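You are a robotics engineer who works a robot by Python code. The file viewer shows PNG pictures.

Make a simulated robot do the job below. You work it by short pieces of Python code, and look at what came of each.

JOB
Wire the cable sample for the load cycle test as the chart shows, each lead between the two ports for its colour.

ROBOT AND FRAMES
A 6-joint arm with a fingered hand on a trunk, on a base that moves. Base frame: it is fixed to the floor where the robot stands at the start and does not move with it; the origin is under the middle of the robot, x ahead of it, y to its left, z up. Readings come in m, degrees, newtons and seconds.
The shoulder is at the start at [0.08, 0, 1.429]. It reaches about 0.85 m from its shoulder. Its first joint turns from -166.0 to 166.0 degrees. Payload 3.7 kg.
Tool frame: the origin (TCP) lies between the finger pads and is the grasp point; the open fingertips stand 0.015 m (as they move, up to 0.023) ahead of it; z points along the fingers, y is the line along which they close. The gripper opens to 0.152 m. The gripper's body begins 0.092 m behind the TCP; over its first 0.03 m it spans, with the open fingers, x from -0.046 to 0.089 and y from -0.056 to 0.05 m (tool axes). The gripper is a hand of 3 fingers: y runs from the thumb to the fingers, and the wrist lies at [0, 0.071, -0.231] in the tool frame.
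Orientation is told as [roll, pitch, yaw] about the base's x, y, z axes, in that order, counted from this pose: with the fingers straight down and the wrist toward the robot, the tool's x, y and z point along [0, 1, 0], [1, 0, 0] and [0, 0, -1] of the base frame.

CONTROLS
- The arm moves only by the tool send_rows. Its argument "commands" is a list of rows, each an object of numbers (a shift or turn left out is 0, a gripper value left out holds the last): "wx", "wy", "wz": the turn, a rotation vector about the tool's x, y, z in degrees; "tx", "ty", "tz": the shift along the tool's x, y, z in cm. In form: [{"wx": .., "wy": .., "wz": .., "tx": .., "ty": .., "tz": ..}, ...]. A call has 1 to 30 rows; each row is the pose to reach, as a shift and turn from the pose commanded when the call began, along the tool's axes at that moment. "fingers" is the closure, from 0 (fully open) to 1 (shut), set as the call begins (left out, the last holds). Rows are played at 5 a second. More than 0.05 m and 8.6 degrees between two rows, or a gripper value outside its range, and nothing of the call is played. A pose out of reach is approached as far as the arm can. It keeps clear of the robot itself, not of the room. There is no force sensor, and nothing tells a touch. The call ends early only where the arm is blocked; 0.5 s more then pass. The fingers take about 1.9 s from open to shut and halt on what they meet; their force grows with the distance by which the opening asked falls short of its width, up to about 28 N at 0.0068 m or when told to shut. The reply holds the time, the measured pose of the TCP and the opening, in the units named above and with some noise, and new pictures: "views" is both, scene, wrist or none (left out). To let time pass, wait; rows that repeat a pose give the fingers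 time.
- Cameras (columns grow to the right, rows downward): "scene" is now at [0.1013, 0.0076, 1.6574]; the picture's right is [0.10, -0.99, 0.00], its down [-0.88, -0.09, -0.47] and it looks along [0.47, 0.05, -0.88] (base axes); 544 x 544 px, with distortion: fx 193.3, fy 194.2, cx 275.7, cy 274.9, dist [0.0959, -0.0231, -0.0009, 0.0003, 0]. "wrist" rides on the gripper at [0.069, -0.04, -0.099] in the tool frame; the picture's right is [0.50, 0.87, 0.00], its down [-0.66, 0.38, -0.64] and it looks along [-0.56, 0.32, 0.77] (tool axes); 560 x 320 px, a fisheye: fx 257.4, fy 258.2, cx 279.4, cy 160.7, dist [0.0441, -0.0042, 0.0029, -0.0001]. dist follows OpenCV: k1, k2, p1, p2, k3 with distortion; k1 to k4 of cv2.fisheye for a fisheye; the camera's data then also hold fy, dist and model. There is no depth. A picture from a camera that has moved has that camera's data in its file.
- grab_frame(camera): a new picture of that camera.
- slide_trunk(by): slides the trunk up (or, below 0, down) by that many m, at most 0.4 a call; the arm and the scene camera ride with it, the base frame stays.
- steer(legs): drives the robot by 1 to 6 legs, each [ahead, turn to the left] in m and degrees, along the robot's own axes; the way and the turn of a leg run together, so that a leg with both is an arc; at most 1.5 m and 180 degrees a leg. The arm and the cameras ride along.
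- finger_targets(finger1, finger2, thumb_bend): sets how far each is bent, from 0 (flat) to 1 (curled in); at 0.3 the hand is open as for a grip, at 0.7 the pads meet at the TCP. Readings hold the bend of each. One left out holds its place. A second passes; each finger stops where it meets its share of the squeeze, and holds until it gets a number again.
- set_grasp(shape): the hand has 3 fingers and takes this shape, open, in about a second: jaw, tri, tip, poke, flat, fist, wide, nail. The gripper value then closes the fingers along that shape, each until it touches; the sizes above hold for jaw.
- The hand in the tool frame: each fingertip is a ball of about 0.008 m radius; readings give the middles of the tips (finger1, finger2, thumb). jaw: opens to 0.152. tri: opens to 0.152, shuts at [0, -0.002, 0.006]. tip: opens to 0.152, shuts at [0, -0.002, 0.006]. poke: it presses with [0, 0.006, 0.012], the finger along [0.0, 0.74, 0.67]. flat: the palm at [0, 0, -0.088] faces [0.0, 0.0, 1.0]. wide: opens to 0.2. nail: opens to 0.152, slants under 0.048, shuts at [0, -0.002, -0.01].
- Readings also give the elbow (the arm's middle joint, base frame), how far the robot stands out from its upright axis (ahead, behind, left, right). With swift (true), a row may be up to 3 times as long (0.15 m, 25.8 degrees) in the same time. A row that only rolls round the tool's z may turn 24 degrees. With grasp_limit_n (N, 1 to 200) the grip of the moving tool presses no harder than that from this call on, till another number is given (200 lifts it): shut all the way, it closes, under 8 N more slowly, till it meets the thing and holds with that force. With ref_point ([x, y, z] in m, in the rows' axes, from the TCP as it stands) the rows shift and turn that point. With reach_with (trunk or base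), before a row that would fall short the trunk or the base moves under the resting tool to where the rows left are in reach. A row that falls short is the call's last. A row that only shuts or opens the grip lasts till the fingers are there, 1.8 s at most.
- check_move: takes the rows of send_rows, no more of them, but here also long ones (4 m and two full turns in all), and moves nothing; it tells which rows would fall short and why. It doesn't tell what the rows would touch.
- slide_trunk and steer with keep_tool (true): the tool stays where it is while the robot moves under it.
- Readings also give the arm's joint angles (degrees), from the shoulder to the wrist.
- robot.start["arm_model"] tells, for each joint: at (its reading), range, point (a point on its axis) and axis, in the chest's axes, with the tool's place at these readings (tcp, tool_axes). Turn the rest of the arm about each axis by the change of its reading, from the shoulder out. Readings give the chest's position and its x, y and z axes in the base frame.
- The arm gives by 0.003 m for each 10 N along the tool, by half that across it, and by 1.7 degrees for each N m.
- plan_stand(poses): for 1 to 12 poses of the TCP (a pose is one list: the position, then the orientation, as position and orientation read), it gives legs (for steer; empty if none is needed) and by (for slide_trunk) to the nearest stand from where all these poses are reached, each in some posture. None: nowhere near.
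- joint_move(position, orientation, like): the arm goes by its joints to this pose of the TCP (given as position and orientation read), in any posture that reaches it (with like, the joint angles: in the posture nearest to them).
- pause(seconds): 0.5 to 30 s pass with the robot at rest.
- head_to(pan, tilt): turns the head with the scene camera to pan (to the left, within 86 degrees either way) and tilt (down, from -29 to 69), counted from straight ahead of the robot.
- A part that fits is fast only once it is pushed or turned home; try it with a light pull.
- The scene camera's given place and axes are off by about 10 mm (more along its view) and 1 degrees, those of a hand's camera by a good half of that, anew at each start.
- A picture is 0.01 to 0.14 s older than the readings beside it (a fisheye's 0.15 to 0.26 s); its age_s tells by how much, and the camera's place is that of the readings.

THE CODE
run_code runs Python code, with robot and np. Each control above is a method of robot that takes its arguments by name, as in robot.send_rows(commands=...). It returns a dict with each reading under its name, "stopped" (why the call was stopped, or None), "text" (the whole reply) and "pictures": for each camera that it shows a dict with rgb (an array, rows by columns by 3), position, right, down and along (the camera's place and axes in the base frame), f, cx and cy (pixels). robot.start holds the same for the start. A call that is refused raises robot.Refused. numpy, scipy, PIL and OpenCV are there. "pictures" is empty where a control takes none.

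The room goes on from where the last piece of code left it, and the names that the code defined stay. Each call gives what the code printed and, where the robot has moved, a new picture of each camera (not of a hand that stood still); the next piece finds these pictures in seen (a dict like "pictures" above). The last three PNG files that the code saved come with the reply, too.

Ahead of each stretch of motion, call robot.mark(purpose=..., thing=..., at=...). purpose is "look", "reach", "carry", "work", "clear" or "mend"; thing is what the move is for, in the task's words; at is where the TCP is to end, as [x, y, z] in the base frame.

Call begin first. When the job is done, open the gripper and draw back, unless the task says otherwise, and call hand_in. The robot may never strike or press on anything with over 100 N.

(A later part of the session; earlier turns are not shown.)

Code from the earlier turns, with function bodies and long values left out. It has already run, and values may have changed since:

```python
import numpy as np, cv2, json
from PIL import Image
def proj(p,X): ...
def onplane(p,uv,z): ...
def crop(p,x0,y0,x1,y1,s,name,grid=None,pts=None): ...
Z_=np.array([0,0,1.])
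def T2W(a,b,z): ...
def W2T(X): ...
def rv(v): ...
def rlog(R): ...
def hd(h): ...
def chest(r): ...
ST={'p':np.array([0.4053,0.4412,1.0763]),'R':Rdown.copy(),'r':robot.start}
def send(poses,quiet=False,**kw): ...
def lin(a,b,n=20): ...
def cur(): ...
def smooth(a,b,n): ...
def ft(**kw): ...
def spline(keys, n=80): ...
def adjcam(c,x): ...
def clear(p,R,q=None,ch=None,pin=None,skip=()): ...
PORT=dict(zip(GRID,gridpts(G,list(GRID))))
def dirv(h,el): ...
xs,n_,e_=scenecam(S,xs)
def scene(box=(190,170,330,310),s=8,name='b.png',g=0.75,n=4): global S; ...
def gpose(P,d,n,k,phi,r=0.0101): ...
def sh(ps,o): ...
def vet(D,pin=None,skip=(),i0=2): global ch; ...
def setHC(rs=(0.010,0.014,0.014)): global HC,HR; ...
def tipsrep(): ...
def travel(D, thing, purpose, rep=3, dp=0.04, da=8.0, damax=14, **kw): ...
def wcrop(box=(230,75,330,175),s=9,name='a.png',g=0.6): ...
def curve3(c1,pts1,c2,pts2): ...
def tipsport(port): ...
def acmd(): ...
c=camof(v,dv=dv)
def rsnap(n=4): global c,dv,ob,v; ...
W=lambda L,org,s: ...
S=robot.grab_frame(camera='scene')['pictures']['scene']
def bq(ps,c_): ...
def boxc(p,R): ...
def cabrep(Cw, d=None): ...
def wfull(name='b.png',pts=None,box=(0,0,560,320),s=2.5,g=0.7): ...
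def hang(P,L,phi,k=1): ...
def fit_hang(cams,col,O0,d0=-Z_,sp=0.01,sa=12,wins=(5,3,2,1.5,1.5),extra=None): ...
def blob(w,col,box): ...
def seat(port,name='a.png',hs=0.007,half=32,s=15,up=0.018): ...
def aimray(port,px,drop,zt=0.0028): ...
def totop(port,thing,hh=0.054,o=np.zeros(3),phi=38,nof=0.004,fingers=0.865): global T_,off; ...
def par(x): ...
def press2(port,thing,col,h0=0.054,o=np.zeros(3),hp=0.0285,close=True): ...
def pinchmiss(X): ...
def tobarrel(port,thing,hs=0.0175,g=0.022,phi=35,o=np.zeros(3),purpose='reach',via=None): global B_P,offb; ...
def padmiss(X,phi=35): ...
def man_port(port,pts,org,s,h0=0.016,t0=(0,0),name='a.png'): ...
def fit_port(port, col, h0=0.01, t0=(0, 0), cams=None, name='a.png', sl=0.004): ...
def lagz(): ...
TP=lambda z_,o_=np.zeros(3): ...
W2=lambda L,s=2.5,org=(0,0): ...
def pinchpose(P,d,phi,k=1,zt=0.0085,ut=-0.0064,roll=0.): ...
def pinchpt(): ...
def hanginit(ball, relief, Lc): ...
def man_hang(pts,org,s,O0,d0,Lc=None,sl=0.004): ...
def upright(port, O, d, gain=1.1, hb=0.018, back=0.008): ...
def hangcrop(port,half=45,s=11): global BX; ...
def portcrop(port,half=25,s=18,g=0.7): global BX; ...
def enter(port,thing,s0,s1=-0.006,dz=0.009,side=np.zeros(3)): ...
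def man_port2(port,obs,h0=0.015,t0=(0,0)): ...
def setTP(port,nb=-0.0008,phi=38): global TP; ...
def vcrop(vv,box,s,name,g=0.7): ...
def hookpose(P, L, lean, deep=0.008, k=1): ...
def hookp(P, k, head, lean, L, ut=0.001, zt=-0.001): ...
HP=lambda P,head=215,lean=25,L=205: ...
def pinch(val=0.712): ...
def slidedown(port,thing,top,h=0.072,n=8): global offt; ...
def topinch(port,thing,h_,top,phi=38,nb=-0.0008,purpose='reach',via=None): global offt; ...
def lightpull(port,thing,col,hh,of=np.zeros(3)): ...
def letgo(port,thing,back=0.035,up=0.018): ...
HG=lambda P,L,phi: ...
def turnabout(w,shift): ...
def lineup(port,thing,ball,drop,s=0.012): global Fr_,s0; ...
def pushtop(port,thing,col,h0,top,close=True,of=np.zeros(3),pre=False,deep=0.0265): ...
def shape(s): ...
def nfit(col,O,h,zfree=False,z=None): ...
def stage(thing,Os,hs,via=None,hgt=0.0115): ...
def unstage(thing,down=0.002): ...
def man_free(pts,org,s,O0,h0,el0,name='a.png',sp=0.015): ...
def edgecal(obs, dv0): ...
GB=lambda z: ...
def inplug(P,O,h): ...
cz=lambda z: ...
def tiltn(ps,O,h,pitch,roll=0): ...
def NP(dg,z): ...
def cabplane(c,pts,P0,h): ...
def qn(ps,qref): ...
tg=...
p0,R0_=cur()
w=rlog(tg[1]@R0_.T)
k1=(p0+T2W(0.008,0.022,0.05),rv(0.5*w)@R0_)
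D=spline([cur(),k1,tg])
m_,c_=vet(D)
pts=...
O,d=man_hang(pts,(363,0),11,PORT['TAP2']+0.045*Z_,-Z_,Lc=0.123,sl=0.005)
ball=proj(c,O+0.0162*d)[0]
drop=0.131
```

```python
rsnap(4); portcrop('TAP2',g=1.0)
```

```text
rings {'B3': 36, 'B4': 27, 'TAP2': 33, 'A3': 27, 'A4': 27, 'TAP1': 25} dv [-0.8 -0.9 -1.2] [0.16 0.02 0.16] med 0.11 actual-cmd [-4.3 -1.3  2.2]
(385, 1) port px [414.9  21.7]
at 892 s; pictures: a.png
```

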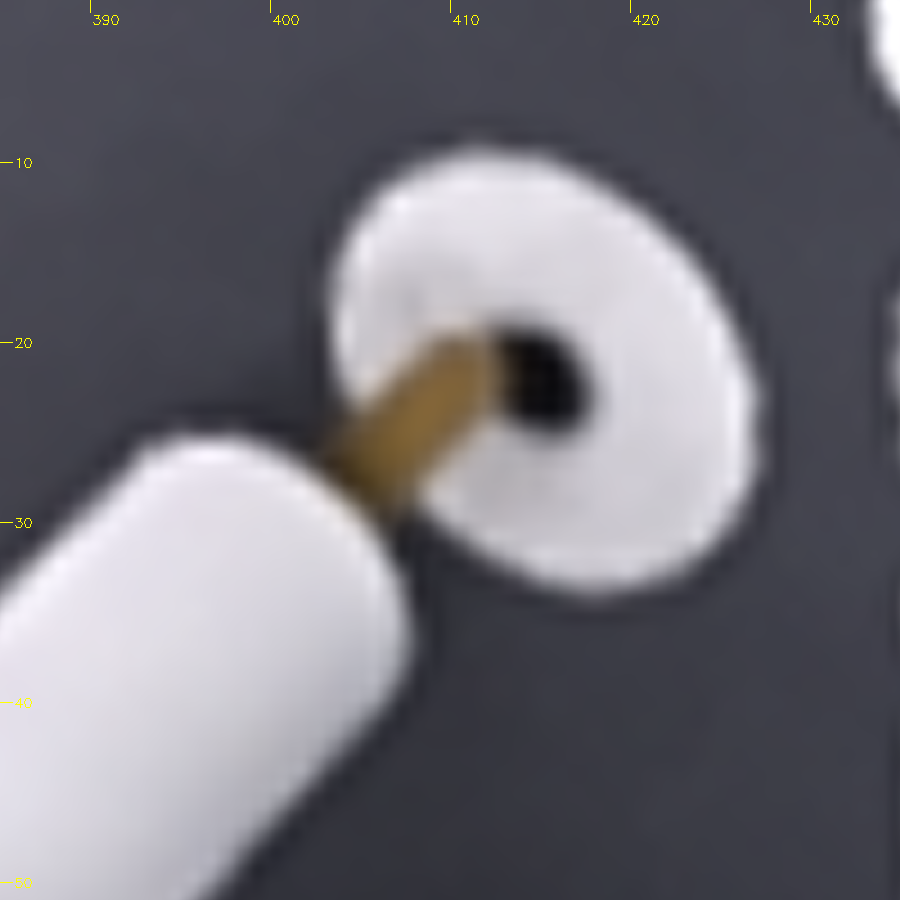

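```python
Fr_,s0=aimray('TAP2',(411.0,21.5),drop); send([Fr_(s0)]*2,quiet=True); enter('TAP2','the second white plug',s0,s1=-0.006,dz=0.007)
```

```text
ball rel port [-2.3 -5.2 10.1] off the line [-1.7  1.3 -0.2] ray [ 0.43  0.44 -0.79] s0 9.0
t 895.2 stopped None tcp [0.6974 0.2843 1.0003] err mm [-5.2  0.8  2.5] rot [ 0.3 -0.4  0.4] q [-24.5, 22.6, 0.0, 99.1, -53.8, -61.1, -89.7] w 0.0097 bend [0.65, 0.69, 0.7] chz 1.2996
rings {'B3': 27, 'B4': 27, 'TAP2': 32, 'A3': 20, 'A4': 23, 'TAP1': 25} dv [-0.8 -1.  -1.6] [0.16 0.06 0.16] med 0.12 actual-cmd [-5.  -1.   2.8]
(362, 0) port px [407.7  23.1]
at 895 s; pictures: scene, wrist, a.png
```

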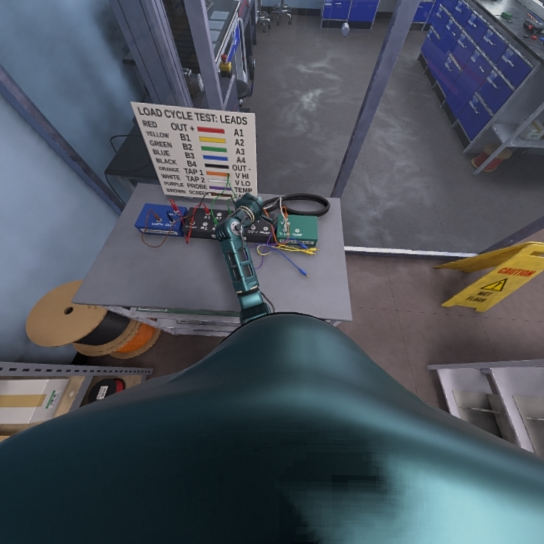

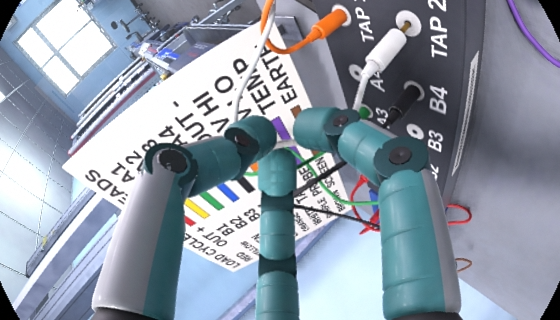

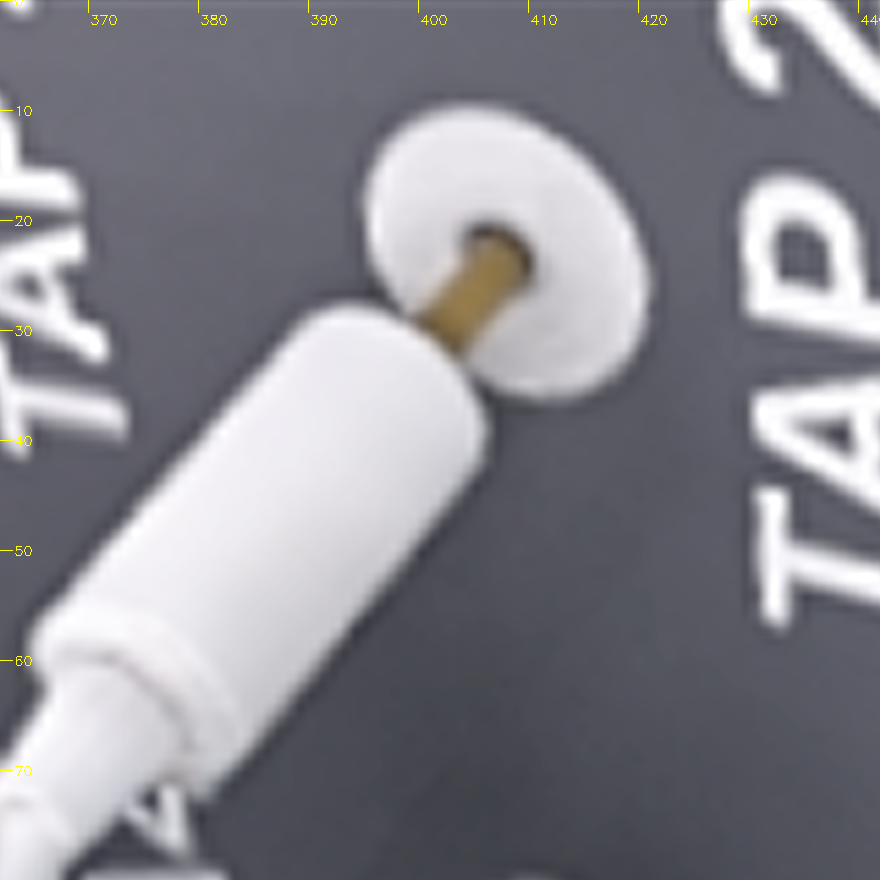

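```python
pts={'side':[(295,325),(170,468),(55,605),(480,470),(350,630),(235,770)],'front':[(350,301),(410,317),(460,362),(487,420)],'pin':[(420,315),(465,258),(462,345),(510,292)],'back':[(28,650)]}
O,d=man_port('TAP2',pts,(362,0),11,h0=0.015); top=O-0.0383*d-PORT['TAP2']; print(W2T(top)*1000); Image.open('a.png').save('b.png')
if np.hypot(*top[:2])<0.009 and (O-PORT['TAP2'])[2]<0.0175:
    top[2]=0; slidedown('TAP2','the second white plug',0.5*top,h=0.078,n=9)
```

```text
manfit [16.7  0.4  6.9 -0.9 -0.2] sd [1.4 2.2 2.6 0.4 0.2] rms 0.78
[-0.3034  6.0149 54.563 ]
q end [ -23.   28.    0.   91.  -46.  -70. -101.] margin 44.5 min|q6| 61.0 {'table': (104, 0, 9), 'box': (51, 0, 9), 'chart': (98, 12, 2), 'plugs': (43, 6, 9)}
t 897.9 stopped None tcp [0.6893 0.2799 0.9569] err mm [-3.7  0.5  3.8] rot [0.1 0.1 0.3] q [-23.5, 27.6, 0.0, 92.8, -45.9, -71.3, -101.6] w 0.0143 bend [0.69, 0.68, 0.66] chz 1.2996
rings {'SCREEN': 13, 'B1': 10, 'B2': 6, 'B4': 13, 'TAP2': 33, 'A1': 20, 'A2': 15, 'A4': 19, 'TAP1': 25} dv [ 0.1 -1.   1. ] [ 0.32 -0.04  0.23] med 0.13 actual-cmd [-3.6 -1.   3.9]
(283, 24) port px [332.6  62.5]
at 898 s; pictures: scene, wrist, b.png, a.png
```

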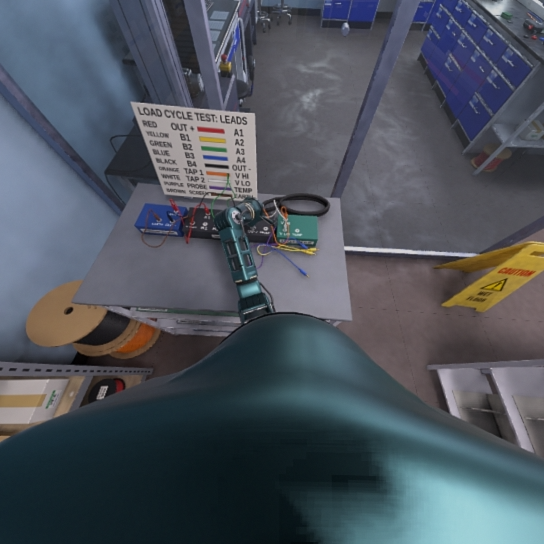

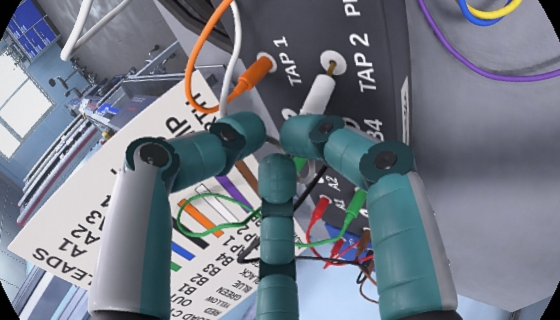

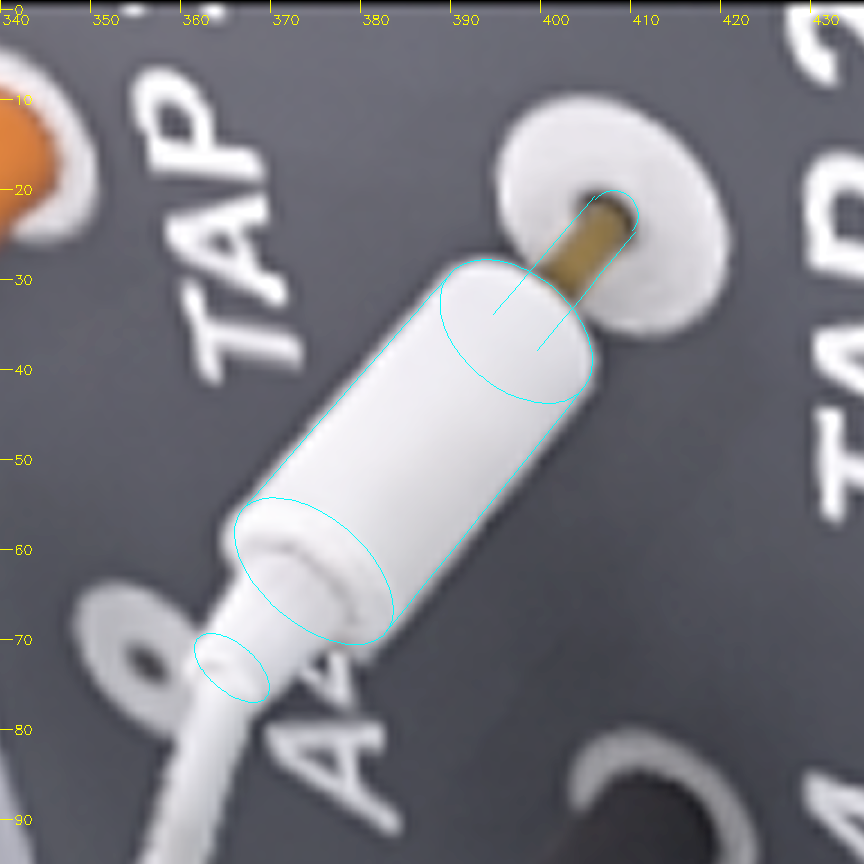

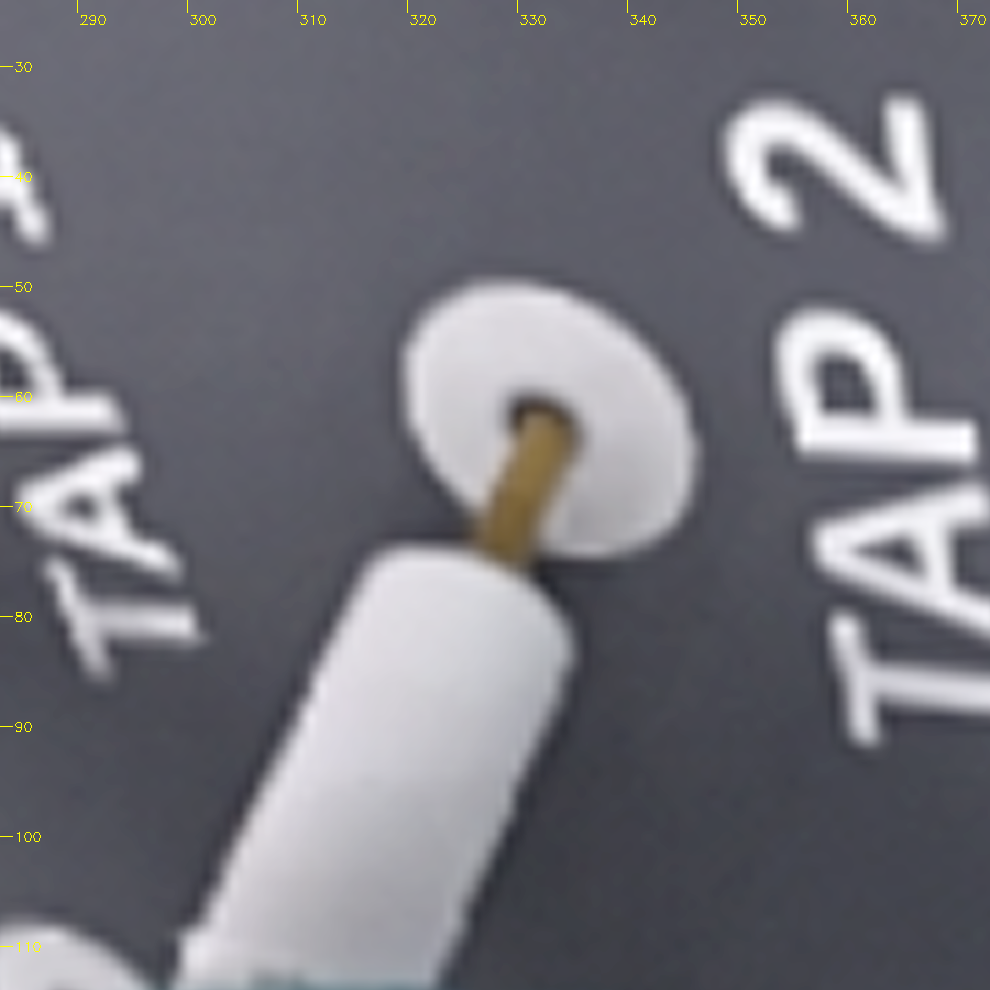

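```python
wcrop((200,40,380,220),6,'a.png',0.8); print(ST['r']['text']); tipsport('TAP2')
pts={'side':[(365,570),(280,740),(205,910),(565,680),(505,830),(445,965)],'front':[(410,545),(480,555),(540,590),(572,640)],'pin':[(475,530),(512,440),(535,545),(570,460)]}
O,d=man_port('TAP2',pts,(283,24),11,h0=0.016,t0=(-8,10),name='b.png'); top=O-0.0383*d-PORT['TAP2']; print(W2T(top)*1000)
```

```text
time: 897.9
position: [0.74, -0.0765, 0.9569]
orientation: [-34.1, 17.8, 98.8]
grip_width: 0.0143
shape: jaw
bend: [0.69, 0.68, 0.66]
fingertips: [[0.0098, 0.0064, 0.0054], [-0.011, 0.0071, 0.0053], [-0.0004, -0.0164, 0.0061]]
joint angles: [-23.5, 27.6, 0.0, 92.8, -45.9, -71.3, -101.6]
elbow: [0.3475, 0.0496, 1.0113]
joints allow a turn about the tool's z of: [80.0, -50.0]
trunk travel left (down, up): [-0.66, 0.18]
robot x, y, heading: [0.0927, 0.1052, -28.5]
stands out: [0.681, 0.268, 0.304, 0.304]
chest position: [0.09, 0.1061, 1.2996]
chest axes: [[0.8781, -0.4786, 0.0001], [0.4786, 0.8781, 0.0001], [-0.0001, 0.0, 1.0]]
head pan, tilt: [5.9, 61.8]
tip centres rel port [[-15.7, 0.0, 72.6], [-4.5, 13.7, 83.5], [3.4, -10.8, 84.5]] pair mid [-0.6  1.5 84. ]
manfit [18.6 -7.   6.2 -0.4  0.3] sd [1.  1.4 1.9 0.4 0.2] rms 0.42
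[-7.3937  6.1663 56.1639]
at 898 s; pictures: a.png, b.png
```

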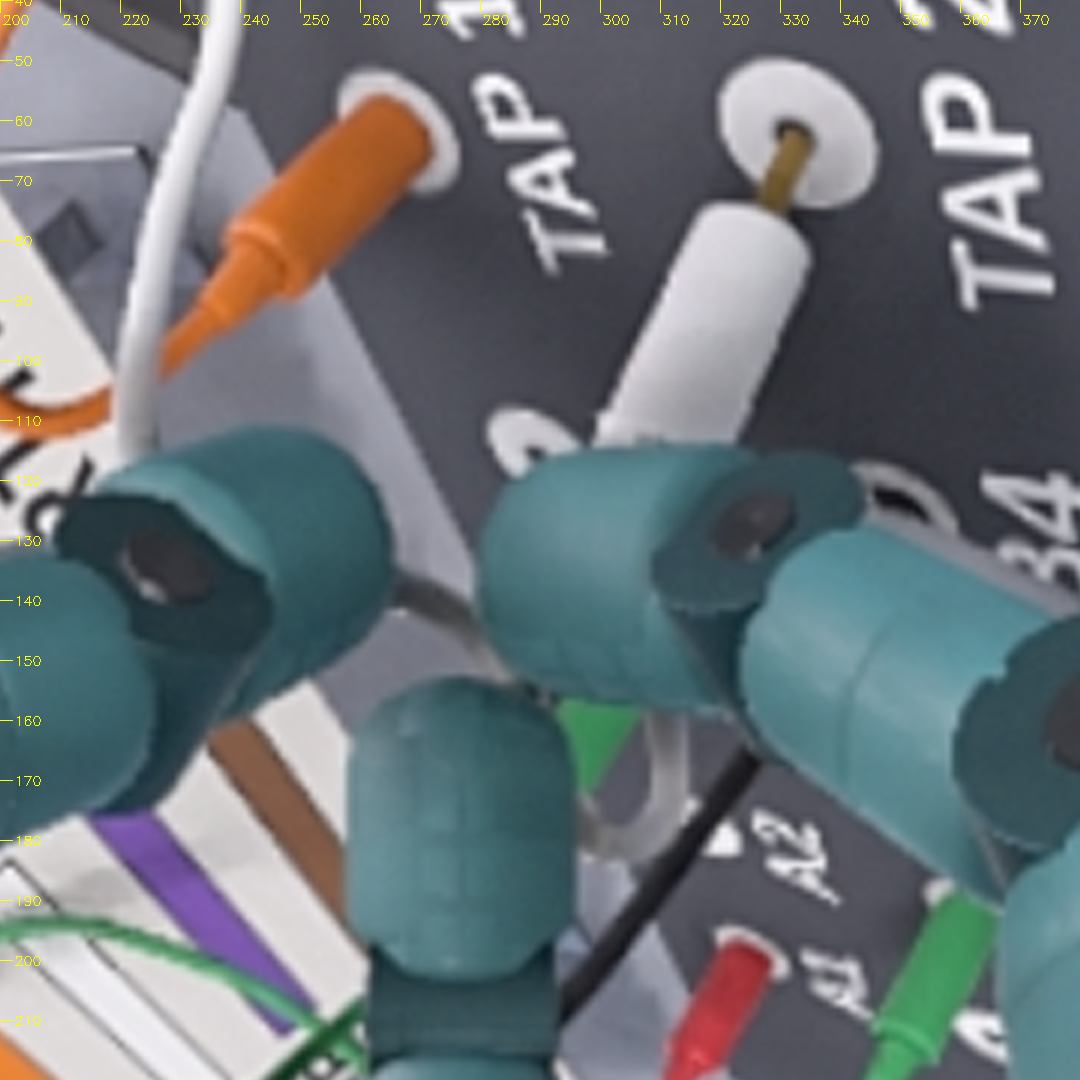

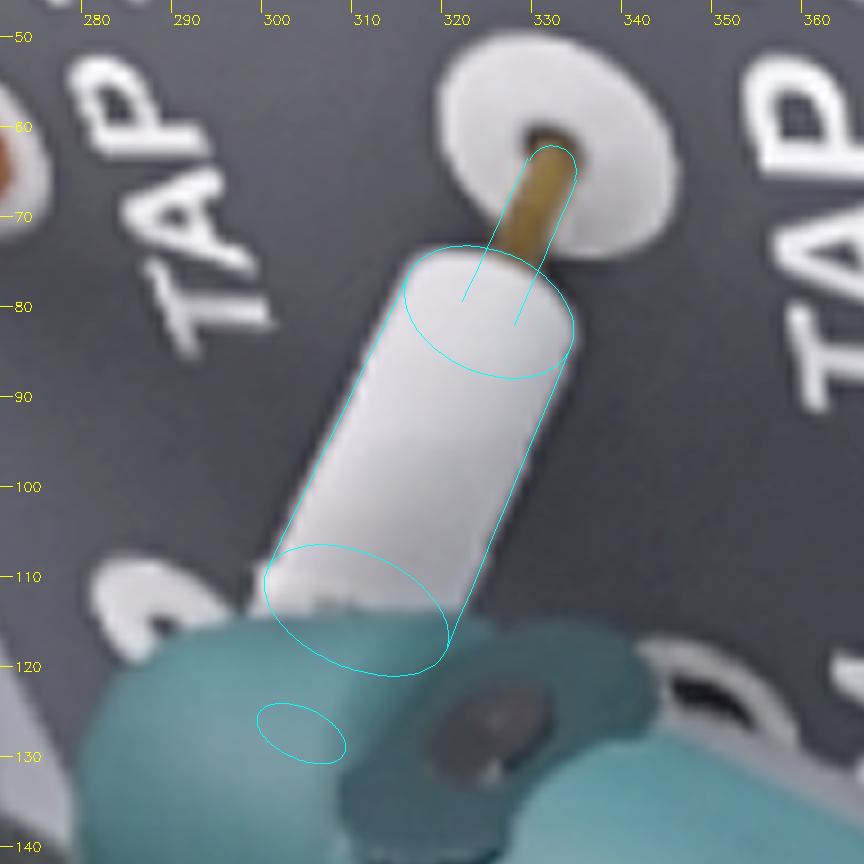

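```python
robot.mark(purpose='mend',thing='cable of the second white plug',at=cur()[0].tolist())
ft(finger1=0.712,finger2=0.712); t_=np.array(ST['r']['fingertips']); print('gap',np.linalg.norm(t_[0]-t_[1])*1000,t_); rsnap(4); wcrop((200,40,380,220),6,'a.png',0.8)
```

```text
t 898.8 stopped None tcp [0.6894 0.2801 0.9566] err mm [-3.6  0.8  3.5] rot [0.1 0.1 0.3] q [-23.5, 27.6, 0.0, 92.8, -45.9, -71.3, -101.6] w 0.0057 bend [0.7, 0.7, 0.66] chz 1.2996
tips r,z [(0.008, 0.006), (0.0081, 0.0056), (0.0164, 0.0061)]
gap 13.92336166304675 [[ 0.0071  0.0037  0.006 ]
 [-0.0068  0.0044  0.0056]
 [-0.0004 -0.0164  0.0061]]
rings {'B4': 22, 'TAP2': 32, 'A1': 22, 'A2': 29, 'A4': 19, 'TAP1': 21} dv [ 0.1 -1.1  1.2] [ 0.39 -0.02  0.24] med 0.11 actual-cmd [-3.6 -0.9  4. ]
at 899 s; pictures: scene, wrist, a.png
```

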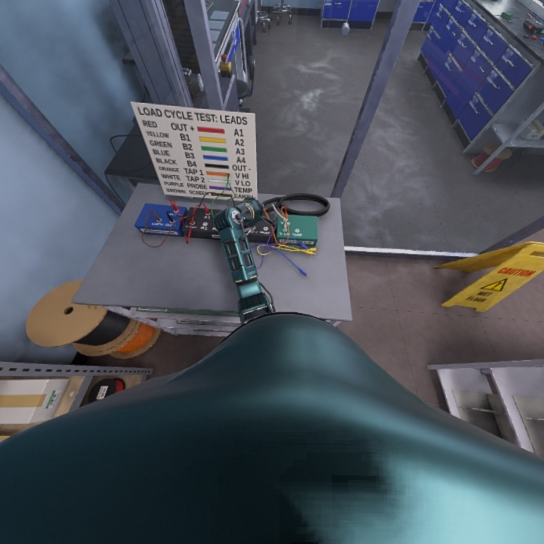

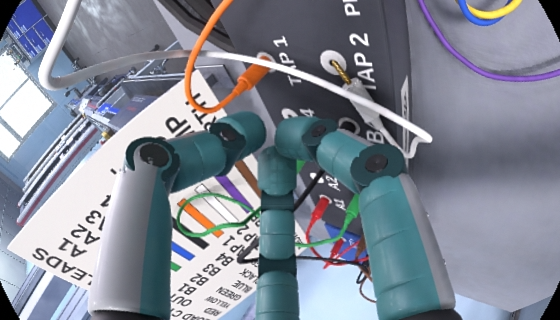

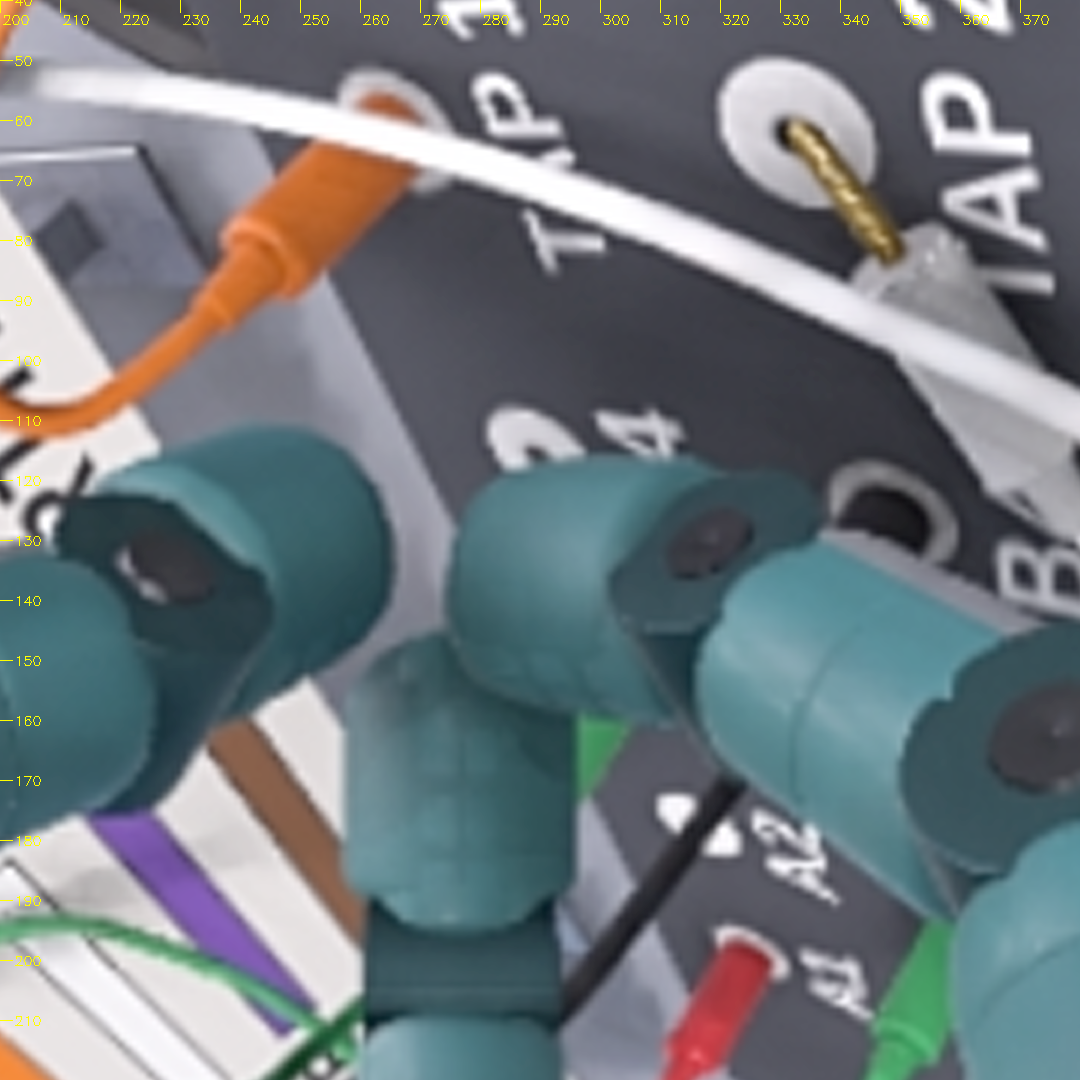

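```python
rsnap(4); wfull('b.png'); wcrop((300,30,460,190),6,'a.png',0.8); scene((215,180,315,280),10,'c.png',0.8,8); Sc=adjcam(S,xs)
```

```text
rings {'B4': 22, 'TAP2': 32, 'A1': 22, 'A2': 29, 'A4': 19, 'TAP1': 21} dv [ 0.  -1.2  1.3] [ 0.37 -0.02  0.24] med 0.12 actual-cmd [-3.6 -0.9  4. ]
at 899 s; pictures: b.png, a.png, c.png
```

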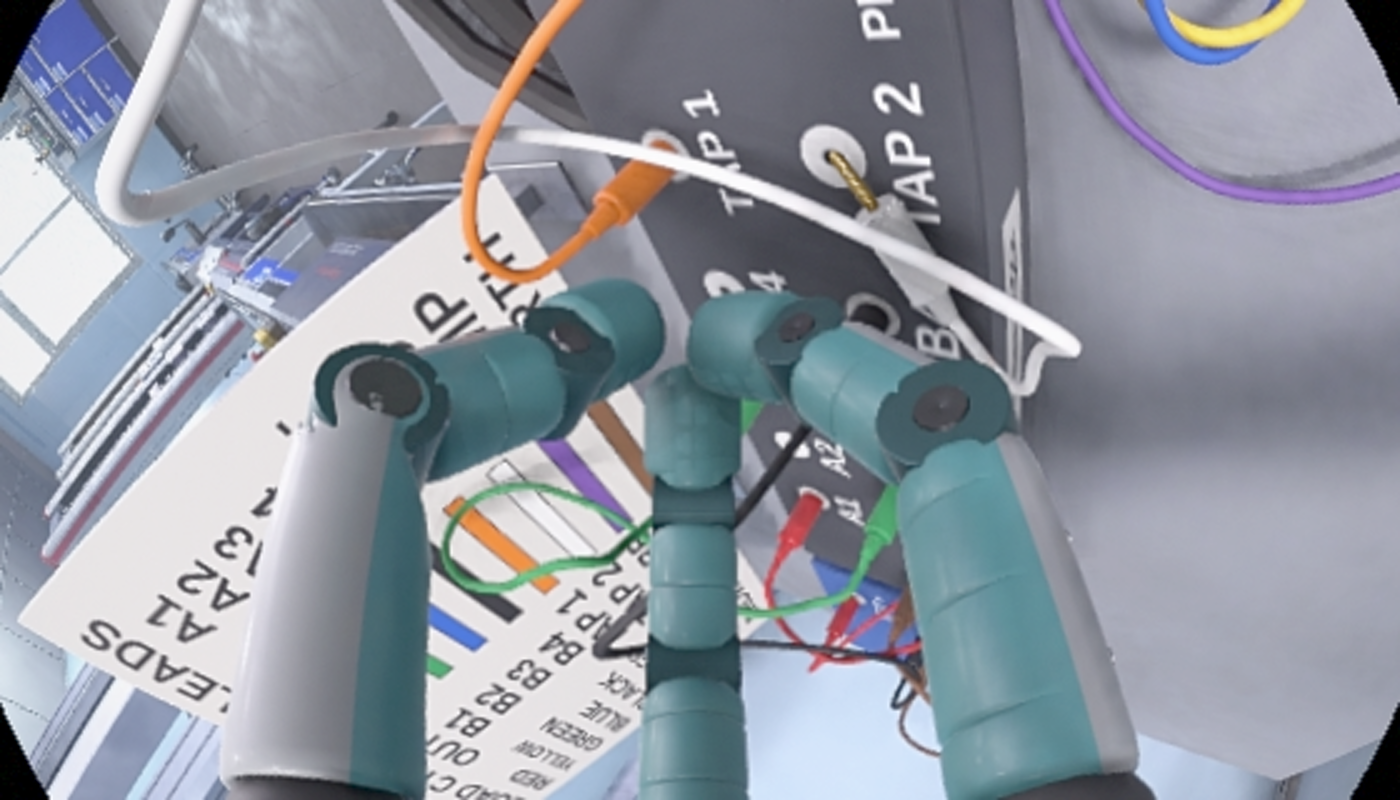

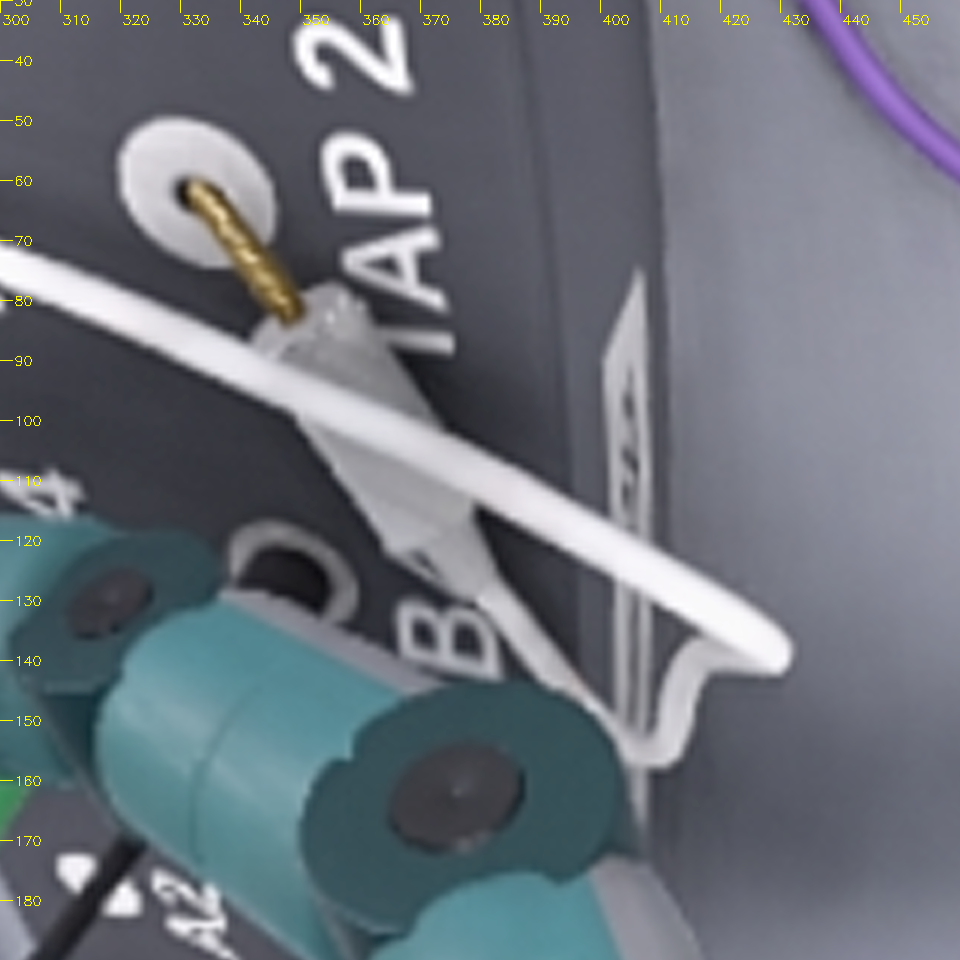

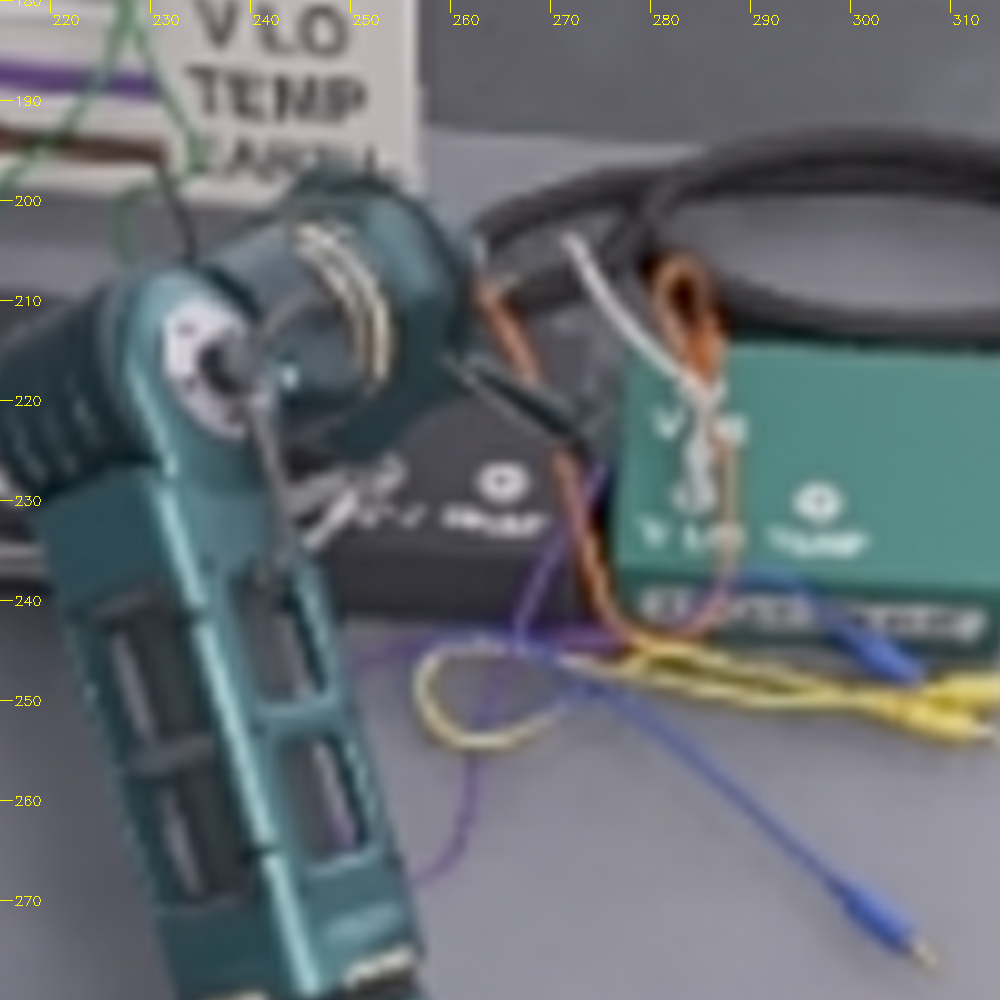

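```python
pw=W([(195,190),(290,315),(430,530),(485,595),(560,675),(615,730),(655,755),(690,690),(705,650),(780,655),(700,595),(550,520),(300,390)],(300,30),6)
for z_ in (0.879,0.89,0.91): print(z_,W2T(onplane(c,np.array(pw),z_))[:,:2].round(3).tolist())
print(W2T(c['position']))
pS=W([(350,497),(312,543)],(215,180),10); print(curve3(Sc,pS,c,W2([(480,135),(600,143),(700,172),(800,210),(900,255),(1000,305),(1075,347)])).round(3)); cA=c
```

```text
0.879 [[0.695, 0.273], [0.687, 0.289], [0.674, 0.318], [0.668, 0.328], [0.658, 0.339], [0.651, 0.347], [0.646, 0.35], [0.642, 0.336], [0.64, 0.329], [0.631, 0.327], [0.641, 0.32], [0.659, 0.313], [0.688, 0.3]]
0.89 [[0.689, 0.266], [0.681, 0.281], [0.669, 0.307], [0.663, 0.316], [0.655, 0.326], [0.648, 0.334], [0.643, 0.336], [0.64, 0.324], [0.638, 0.317], [0.63, 0.315], [0.639, 0.309], [0.655, 0.303], [0.682, 0.29]]
0.91 [[0.676, 0.253], [0.67, 0.265], [0.66, 0.288], [0.655, 0.295], [0.648, 0.303], [0.643, 0.309], [0.639, 0.312], [0.636, 0.301], [0.634, 0.296], [0.628, 0.294], [0.635, 0.289], [0.649, 0.284], [0.671, 0.273]]
[0.6163 0.1911 1.007 ]
[[0.648 0.279 0.916 0.087]
 [0.627 0.292 0.911 2.329]]
at 899 s; pictures: none, as the robot has not moved
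```

```python
ch=chest(ST['r']); off=acmd(); Pg=T2W(0.645,0.281,0.915); setHC((0.018,0.018,0.018))
pg=sh(pinchpose(Pg,dirv(148,-8),76,zt=0.0088),off); hv=(pg[0]+0.038*Z_,pg[1]); mid=(0.5*(cur()[0]+hv[0])+0.012*Z_,rv(0.5*rlog(hv[1]@cur()[1].T))@cur()[1]); D=spline([cur(),mid,hv]); m_,c_=vet(D); print(bq(pg,ch),clear(*pg))
for L_ in (150,160): print(L_,bq(hang(PORT['TAP2']+0.16*Z_,L_,50),ch),bq(gpose(PORT['TAP2']+0.03*Z_,-Z_,hd(L_),1,38,0.0105),ch),clear(*gpose(PORT['TAP2']+0.036*Z_,-Z_,hd(L_),1,38,0.0105)))
if m_>3:
    travel(D,'cable of the second white plug','mend',rep=3,dp=0.015,da=7,fingers=0.865); rsnap(4); wfull('b.png',[Pg])
```

```text
q end [ -21.   69.    0.   24.  -34. -110.  -77.] margin 2.1 min|q6| 71.0 {'table': (106, 0, 2), 'box': (53, 0, 2), 'chart': (98, 21, 79), 'plugs': (44, 6, 2)}
None {'table': (81, 6), 'box': (28, 6), 'chart': (98, 21), 'plugs': (28, 8)}
150 (12, [63, -103, -66]) (17, [39, -98, -50]) {'table': (64, 0), 'box': (11, 0), 'chart': (100, 8), 'plugs': (25, 8)}
160 (20, [77, -95, -75]) (23, [58, -92, -63]) {'table': (64, 0), 'box': (11, 0), 'chart': (105, 8), 'plugs': (21, 8)}
at 899 s; pictures: none, as the robot has not moved
```

```python
for h_ in (150,160,170):
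    for ph in (78,86):
        print(h_,ph,[(ro,bq(sh(pinchpose(Pg,dirv(h_,-8),ph,zt=0.0088,roll=ro),off),ch)) for ro in (0,12,24,-12,-24)])
print(W2T(pinchpose(Pg,dirv(150,-8),78,roll=20)[1][:,2]))
```

```text
150 78 [(0, (11, [21, -104, -74])), (12, None), (24, None), (-12, (4, [57, -111, -83])), (-24, (6, [72, -109, -85]))]
150 86 [(0, (5, [43, -110, -76])), (12, None), (24, None), (-12, (4, [66, -111, -81])), (-24, (7, [80, -108, -81]))]
160 78 [(0, (10, [36, -105, -87])), (12, None), (24, None), (-12, (8, [59, -107, -93])), (-24, (10, [71, -105, -95]))]
160 86 [(0, (8, [52, -107, -87])), (12, None), (24, None), (-12, (8, [69, -107, -90])), (-24, (11, [80, -104, -91]))]
170 78 [(0, (13, [45, -102, -98])), (12, None), (24, None), (-12, (12, [61, -103, -102])), (-24, (13, [69, -102, -104]))]
170 86 [(0, (12, [60, -103, -97])), (12, (13, [38, -102, -90])), (24, None), (-12, (12, [72, -103, -100])), (-24, (15, [80, -100, -100]))]
[-0.2348 -0.2507 -0.9391]
at 899 s; pictures: none, as the robot has not moved
```

```python
pg=sh(pinchpose(Pg,dirv(158,-8),80,zt=0.0088,roll=-20),off); hv=(pg[0]-0.032*pg[1][:,2],pg[1]); mid=(0.5*(cur()[0]+hv[0])+0.010*Z_,rv(0.5*rlog(hv[1]@cur()[1].T))@cur()[1]); D=spline([cur(),mid,hv]); m_,c_=vet(D)
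if m_>2:
    travel(D,'cable of the second white plug','mend',rep=3,dp=0.015,da=7,fingers=0.865); rsnap(4); wfull('b.png',[Pg])
```

```text
q end [ -15.   45.    0.   75.  -24. -112.  -95.] margin 3.0 min|q6| 71.0 {'table': (105, 0, 2), 'box': (52, 0, 2), 'chart': (107, 14, 2), 'plugs': (43, 6, 2)}
t 901.4 stopped None tcp [0.6351 0.2697 0.9505] err mm [-3.9 -0.8  1. ] rot [ 0.1 -0.3  0.1] q [-15.0, 44.4, 0.0, 77.8, -24.6, -113.1, -95.6] w 0.021 bend [0.65, 0.65, 0.64] chz 1.2996
rings {'SCREEN': 11, 'B1': 24, 'B2': 24, 'B3': 24, 'B4': 22, 'TAP2': 14, 'PROBE': 36, 'VLO': 27, 'A1': 21, 'A2': 19, 'A4': 36, 'VHI': 25} dv [ 2.  -1.5  1.6] [ 0.17 -0.06  0.01] med 0.11 actual-cmd [-0.8 -2.1  5. ]
at 901 s; pictures: scene, wrist, b.png
```

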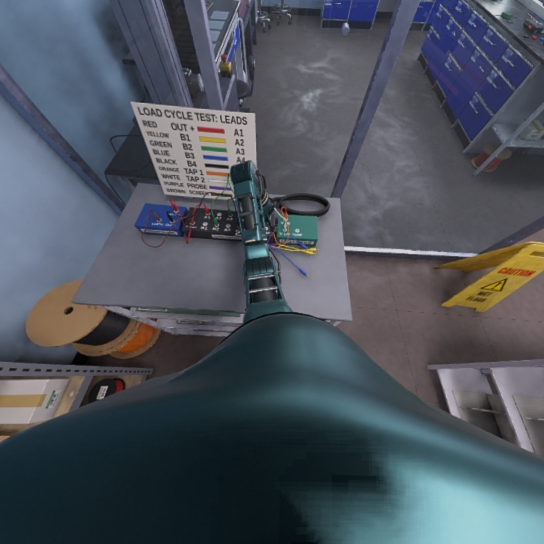

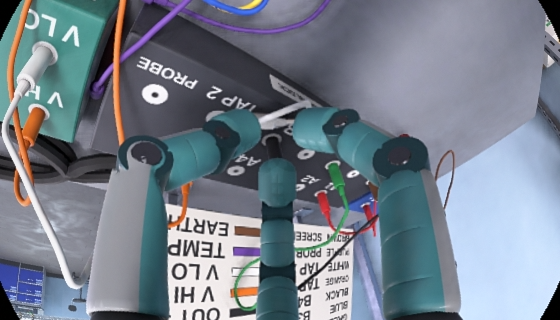

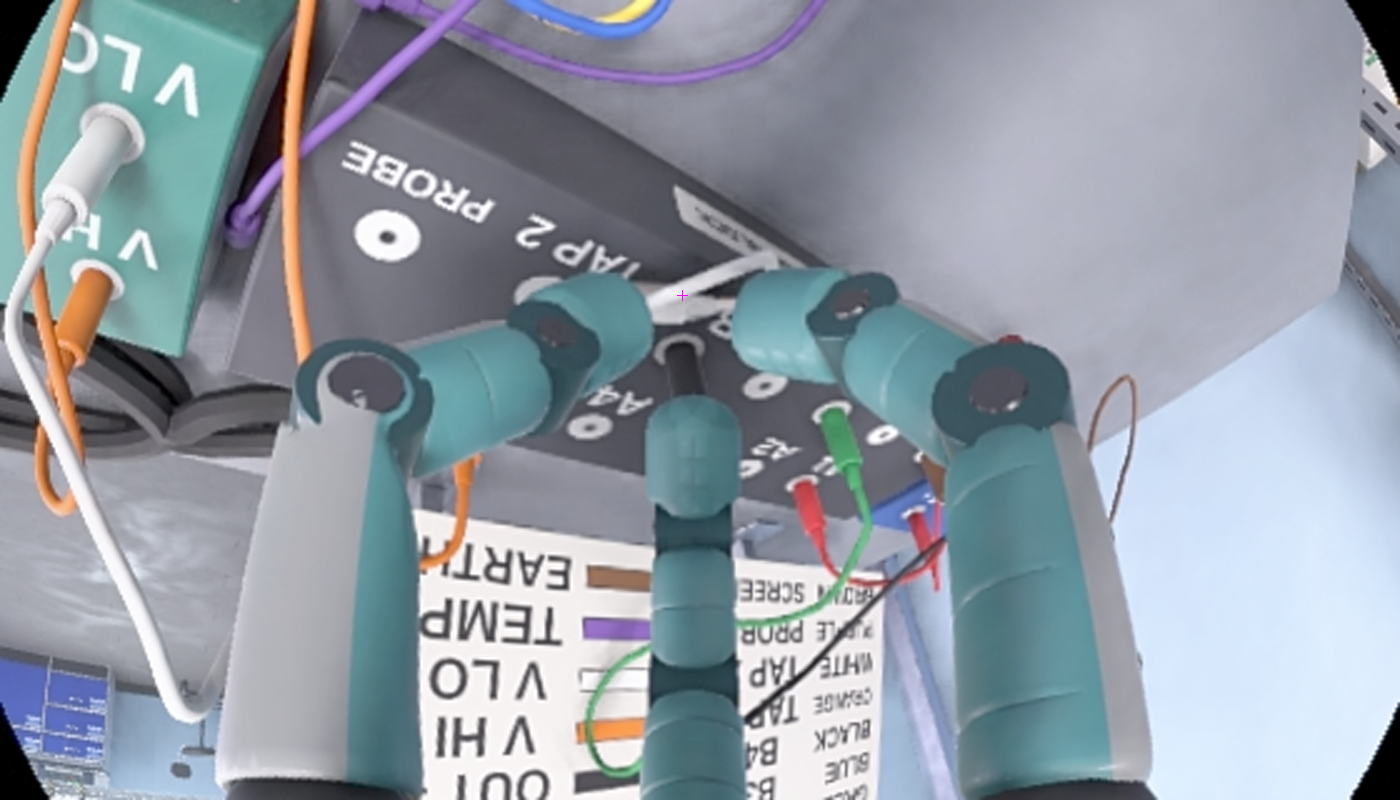

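```python
wcrop((240,85,330,145),12,'a.png',0.9)
pA=W2([(480,135),(600,143),(700,172),(800,210),(900,255),(950,279),(1000,305),(1040,327),(1072,345)])
pB=W2([(655,302),(680,290),(705,278),(730,268),(755,260),(770,260)])
C3=curve3(c,pB,cA,pA); print(C3.round(4))
```

```text
[[0.6654 0.2933 0.8953 0.0169]
 [0.6604 0.2998 0.8914 0.018 ]
 [0.6583 0.3108 0.8823 0.024 ]
 [0.6472 0.3091 0.8883 0.0021]
 [0.6321 0.2982 0.9042 0.049 ]
 [0.6299 0.302  0.9039 2.8681]]
at 901 s; pictures: a.png
```

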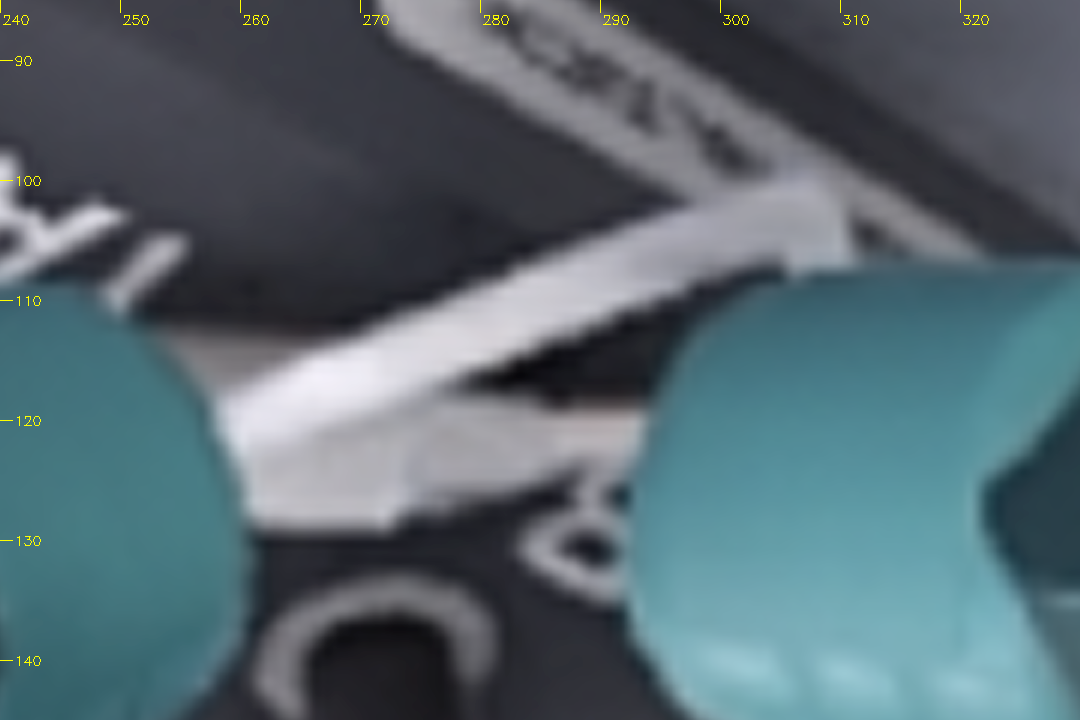

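```python
o=crop(S,238,218,272,242,30,None,5,pts=proj(Sc,np.array([PORT['PROBE'],PORT['TAP2'],Pg,T2W(0.631,0.300,0.904)]))); Image.fromarray(o).save('a.png'); print(W2T(c['position']),W2T(cA['position']))
```

```text
[0.5706 0.188  1.0207] [0.6163 0.1911 1.007 ]
at 901 s; pictures: a.png
```

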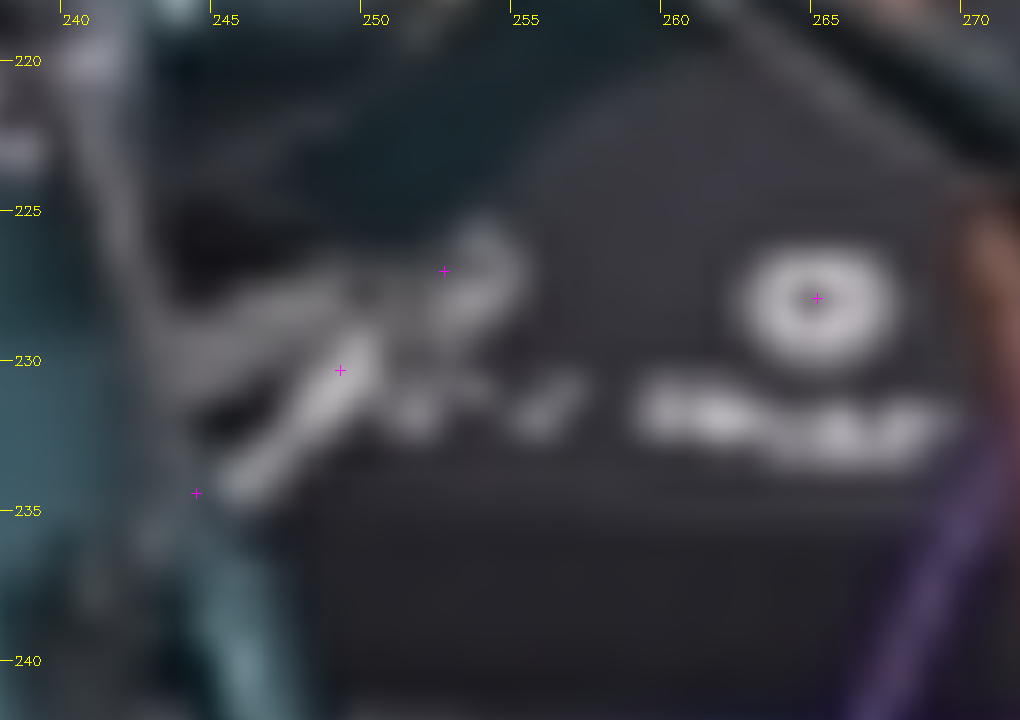

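```python
dpx=proj(Sc,PORT['PROBE'])[0]-np.array(W([(820,302)],(238,218),30))[0]
pS=np.array(W([(215,510),(250,475),(300,422),(355,360),(420,290)],(238,218),30))+dpx
pB=W([(230,425),(330,375),(450,328),(580,272),(720,225)],(240,85),12)
print(curve3(c,pB,Sc,pS).round(4)); C3=curve3(cA,pA[4:],Sc,pS); print(C3.round(4))
```

```text
[[0.6547 0.2791 0.9105 0.0503]
 [0.6498 0.2822 0.9094 0.0229]
 [0.644  0.2859 0.9087 0.0379]
 [0.6375 0.2897 0.908  0.0223]
 [0.6308 0.2938 0.9079 0.0076]]
[[0.6637 0.2735 0.914  0.4587]
 [0.6531 0.2768 0.915  0.0158]
 [0.6436 0.2836 0.9127 0.0377]
 [0.6355 0.2893 0.9109 0.0577]
 [0.6287 0.2942 0.9092 0.0226]]
at 901 s; pictures: none, as the robot has not moved
```

```python
Cw=np.array([T2W(*x) for x in [(0.6637,0.2735,0.9130),(0.654,0.278,0.9128),(0.6438,0.2848,0.9107),(0.6365,0.2895,0.9095),(0.6297,0.294,0.9085)]]); Pg=T2W(0.6465,0.283,0.9112); off=acmd(); off[2]=0.0045
pg=sh(pinchpose(Pg,dirv(154,-7),80,zt=0.0088,roll=-20),off); D=lin(cur(),pg,20); m_,c_=vet(D)
if m_>2:
    robot.mark(purpose='mend',thing='cable of the second white plug',at=pg[0].tolist()); ft(finger1=0.56); send(smooth(cur(),pg,6)+[pg]*2); rsnap(4); cabrep(Cw); wcrop((230,100,340,200),9,'a.png',0.9); wfull('b.png',Cw)
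```

```text
q end [ -16.   45.    0.   69.  -24. -108.  -87.] margin 3.0 min|q6| 108.0 {'table': (71, 12, 19), 'box': (19, 12, 19), 'chart': (136, 10, 17), 'plugs': (34, 8, 19)}
t 902.3 stopped None tcp [0.6351 0.2697 0.9504] err mm [-3.9 -0.8  0.9] rot [ 0.1 -0.3  0.2] q [-15.0, 44.4, 0.0, 77.8, -24.7, -113.0, -95.6] w 0.0315 bend [0.56, 0.65, 0.64] chz 1.2996
tips r,z [(0.0345, 0.0062), (0.019, 0.0059), (0.0189, 0.0062)]
t 904.0 stopped None tcp [0.6365 0.2852 0.9175] err mm [-4.1  0.6  2.3] rot [-0.1 -0.2  0.2] q [-16.6, 43.6, 0.0, 71.6, -24.1, -109.7, -87.8] w 0.0317 bend [0.56, 0.65, 0.64] chz 1.2996
rings {'SCREEN': 27, 'B1': 36, 'B2': 27, 'B3': 36, 'PROBE': 26, 'VLO': 16, 'A1': 16, 'A2': 36, 'A4': 33, 'TAP1': 4, 'VHI': 26} dv [ 2.2 -1.4  2.1] [ 0.17 -0.05  0.08] med 0.14 actual-cmd [-1.  -1.5  5.3]
cable from pair middle: side -1.1 above -2.5 | tip heights over table [ 96.  100.4  88.9] dist [np.float64(23.1), np.float64(17.6), np.float64(15.5)]
at 904 s; pictures: scene, wrist, a.png, b.png
```

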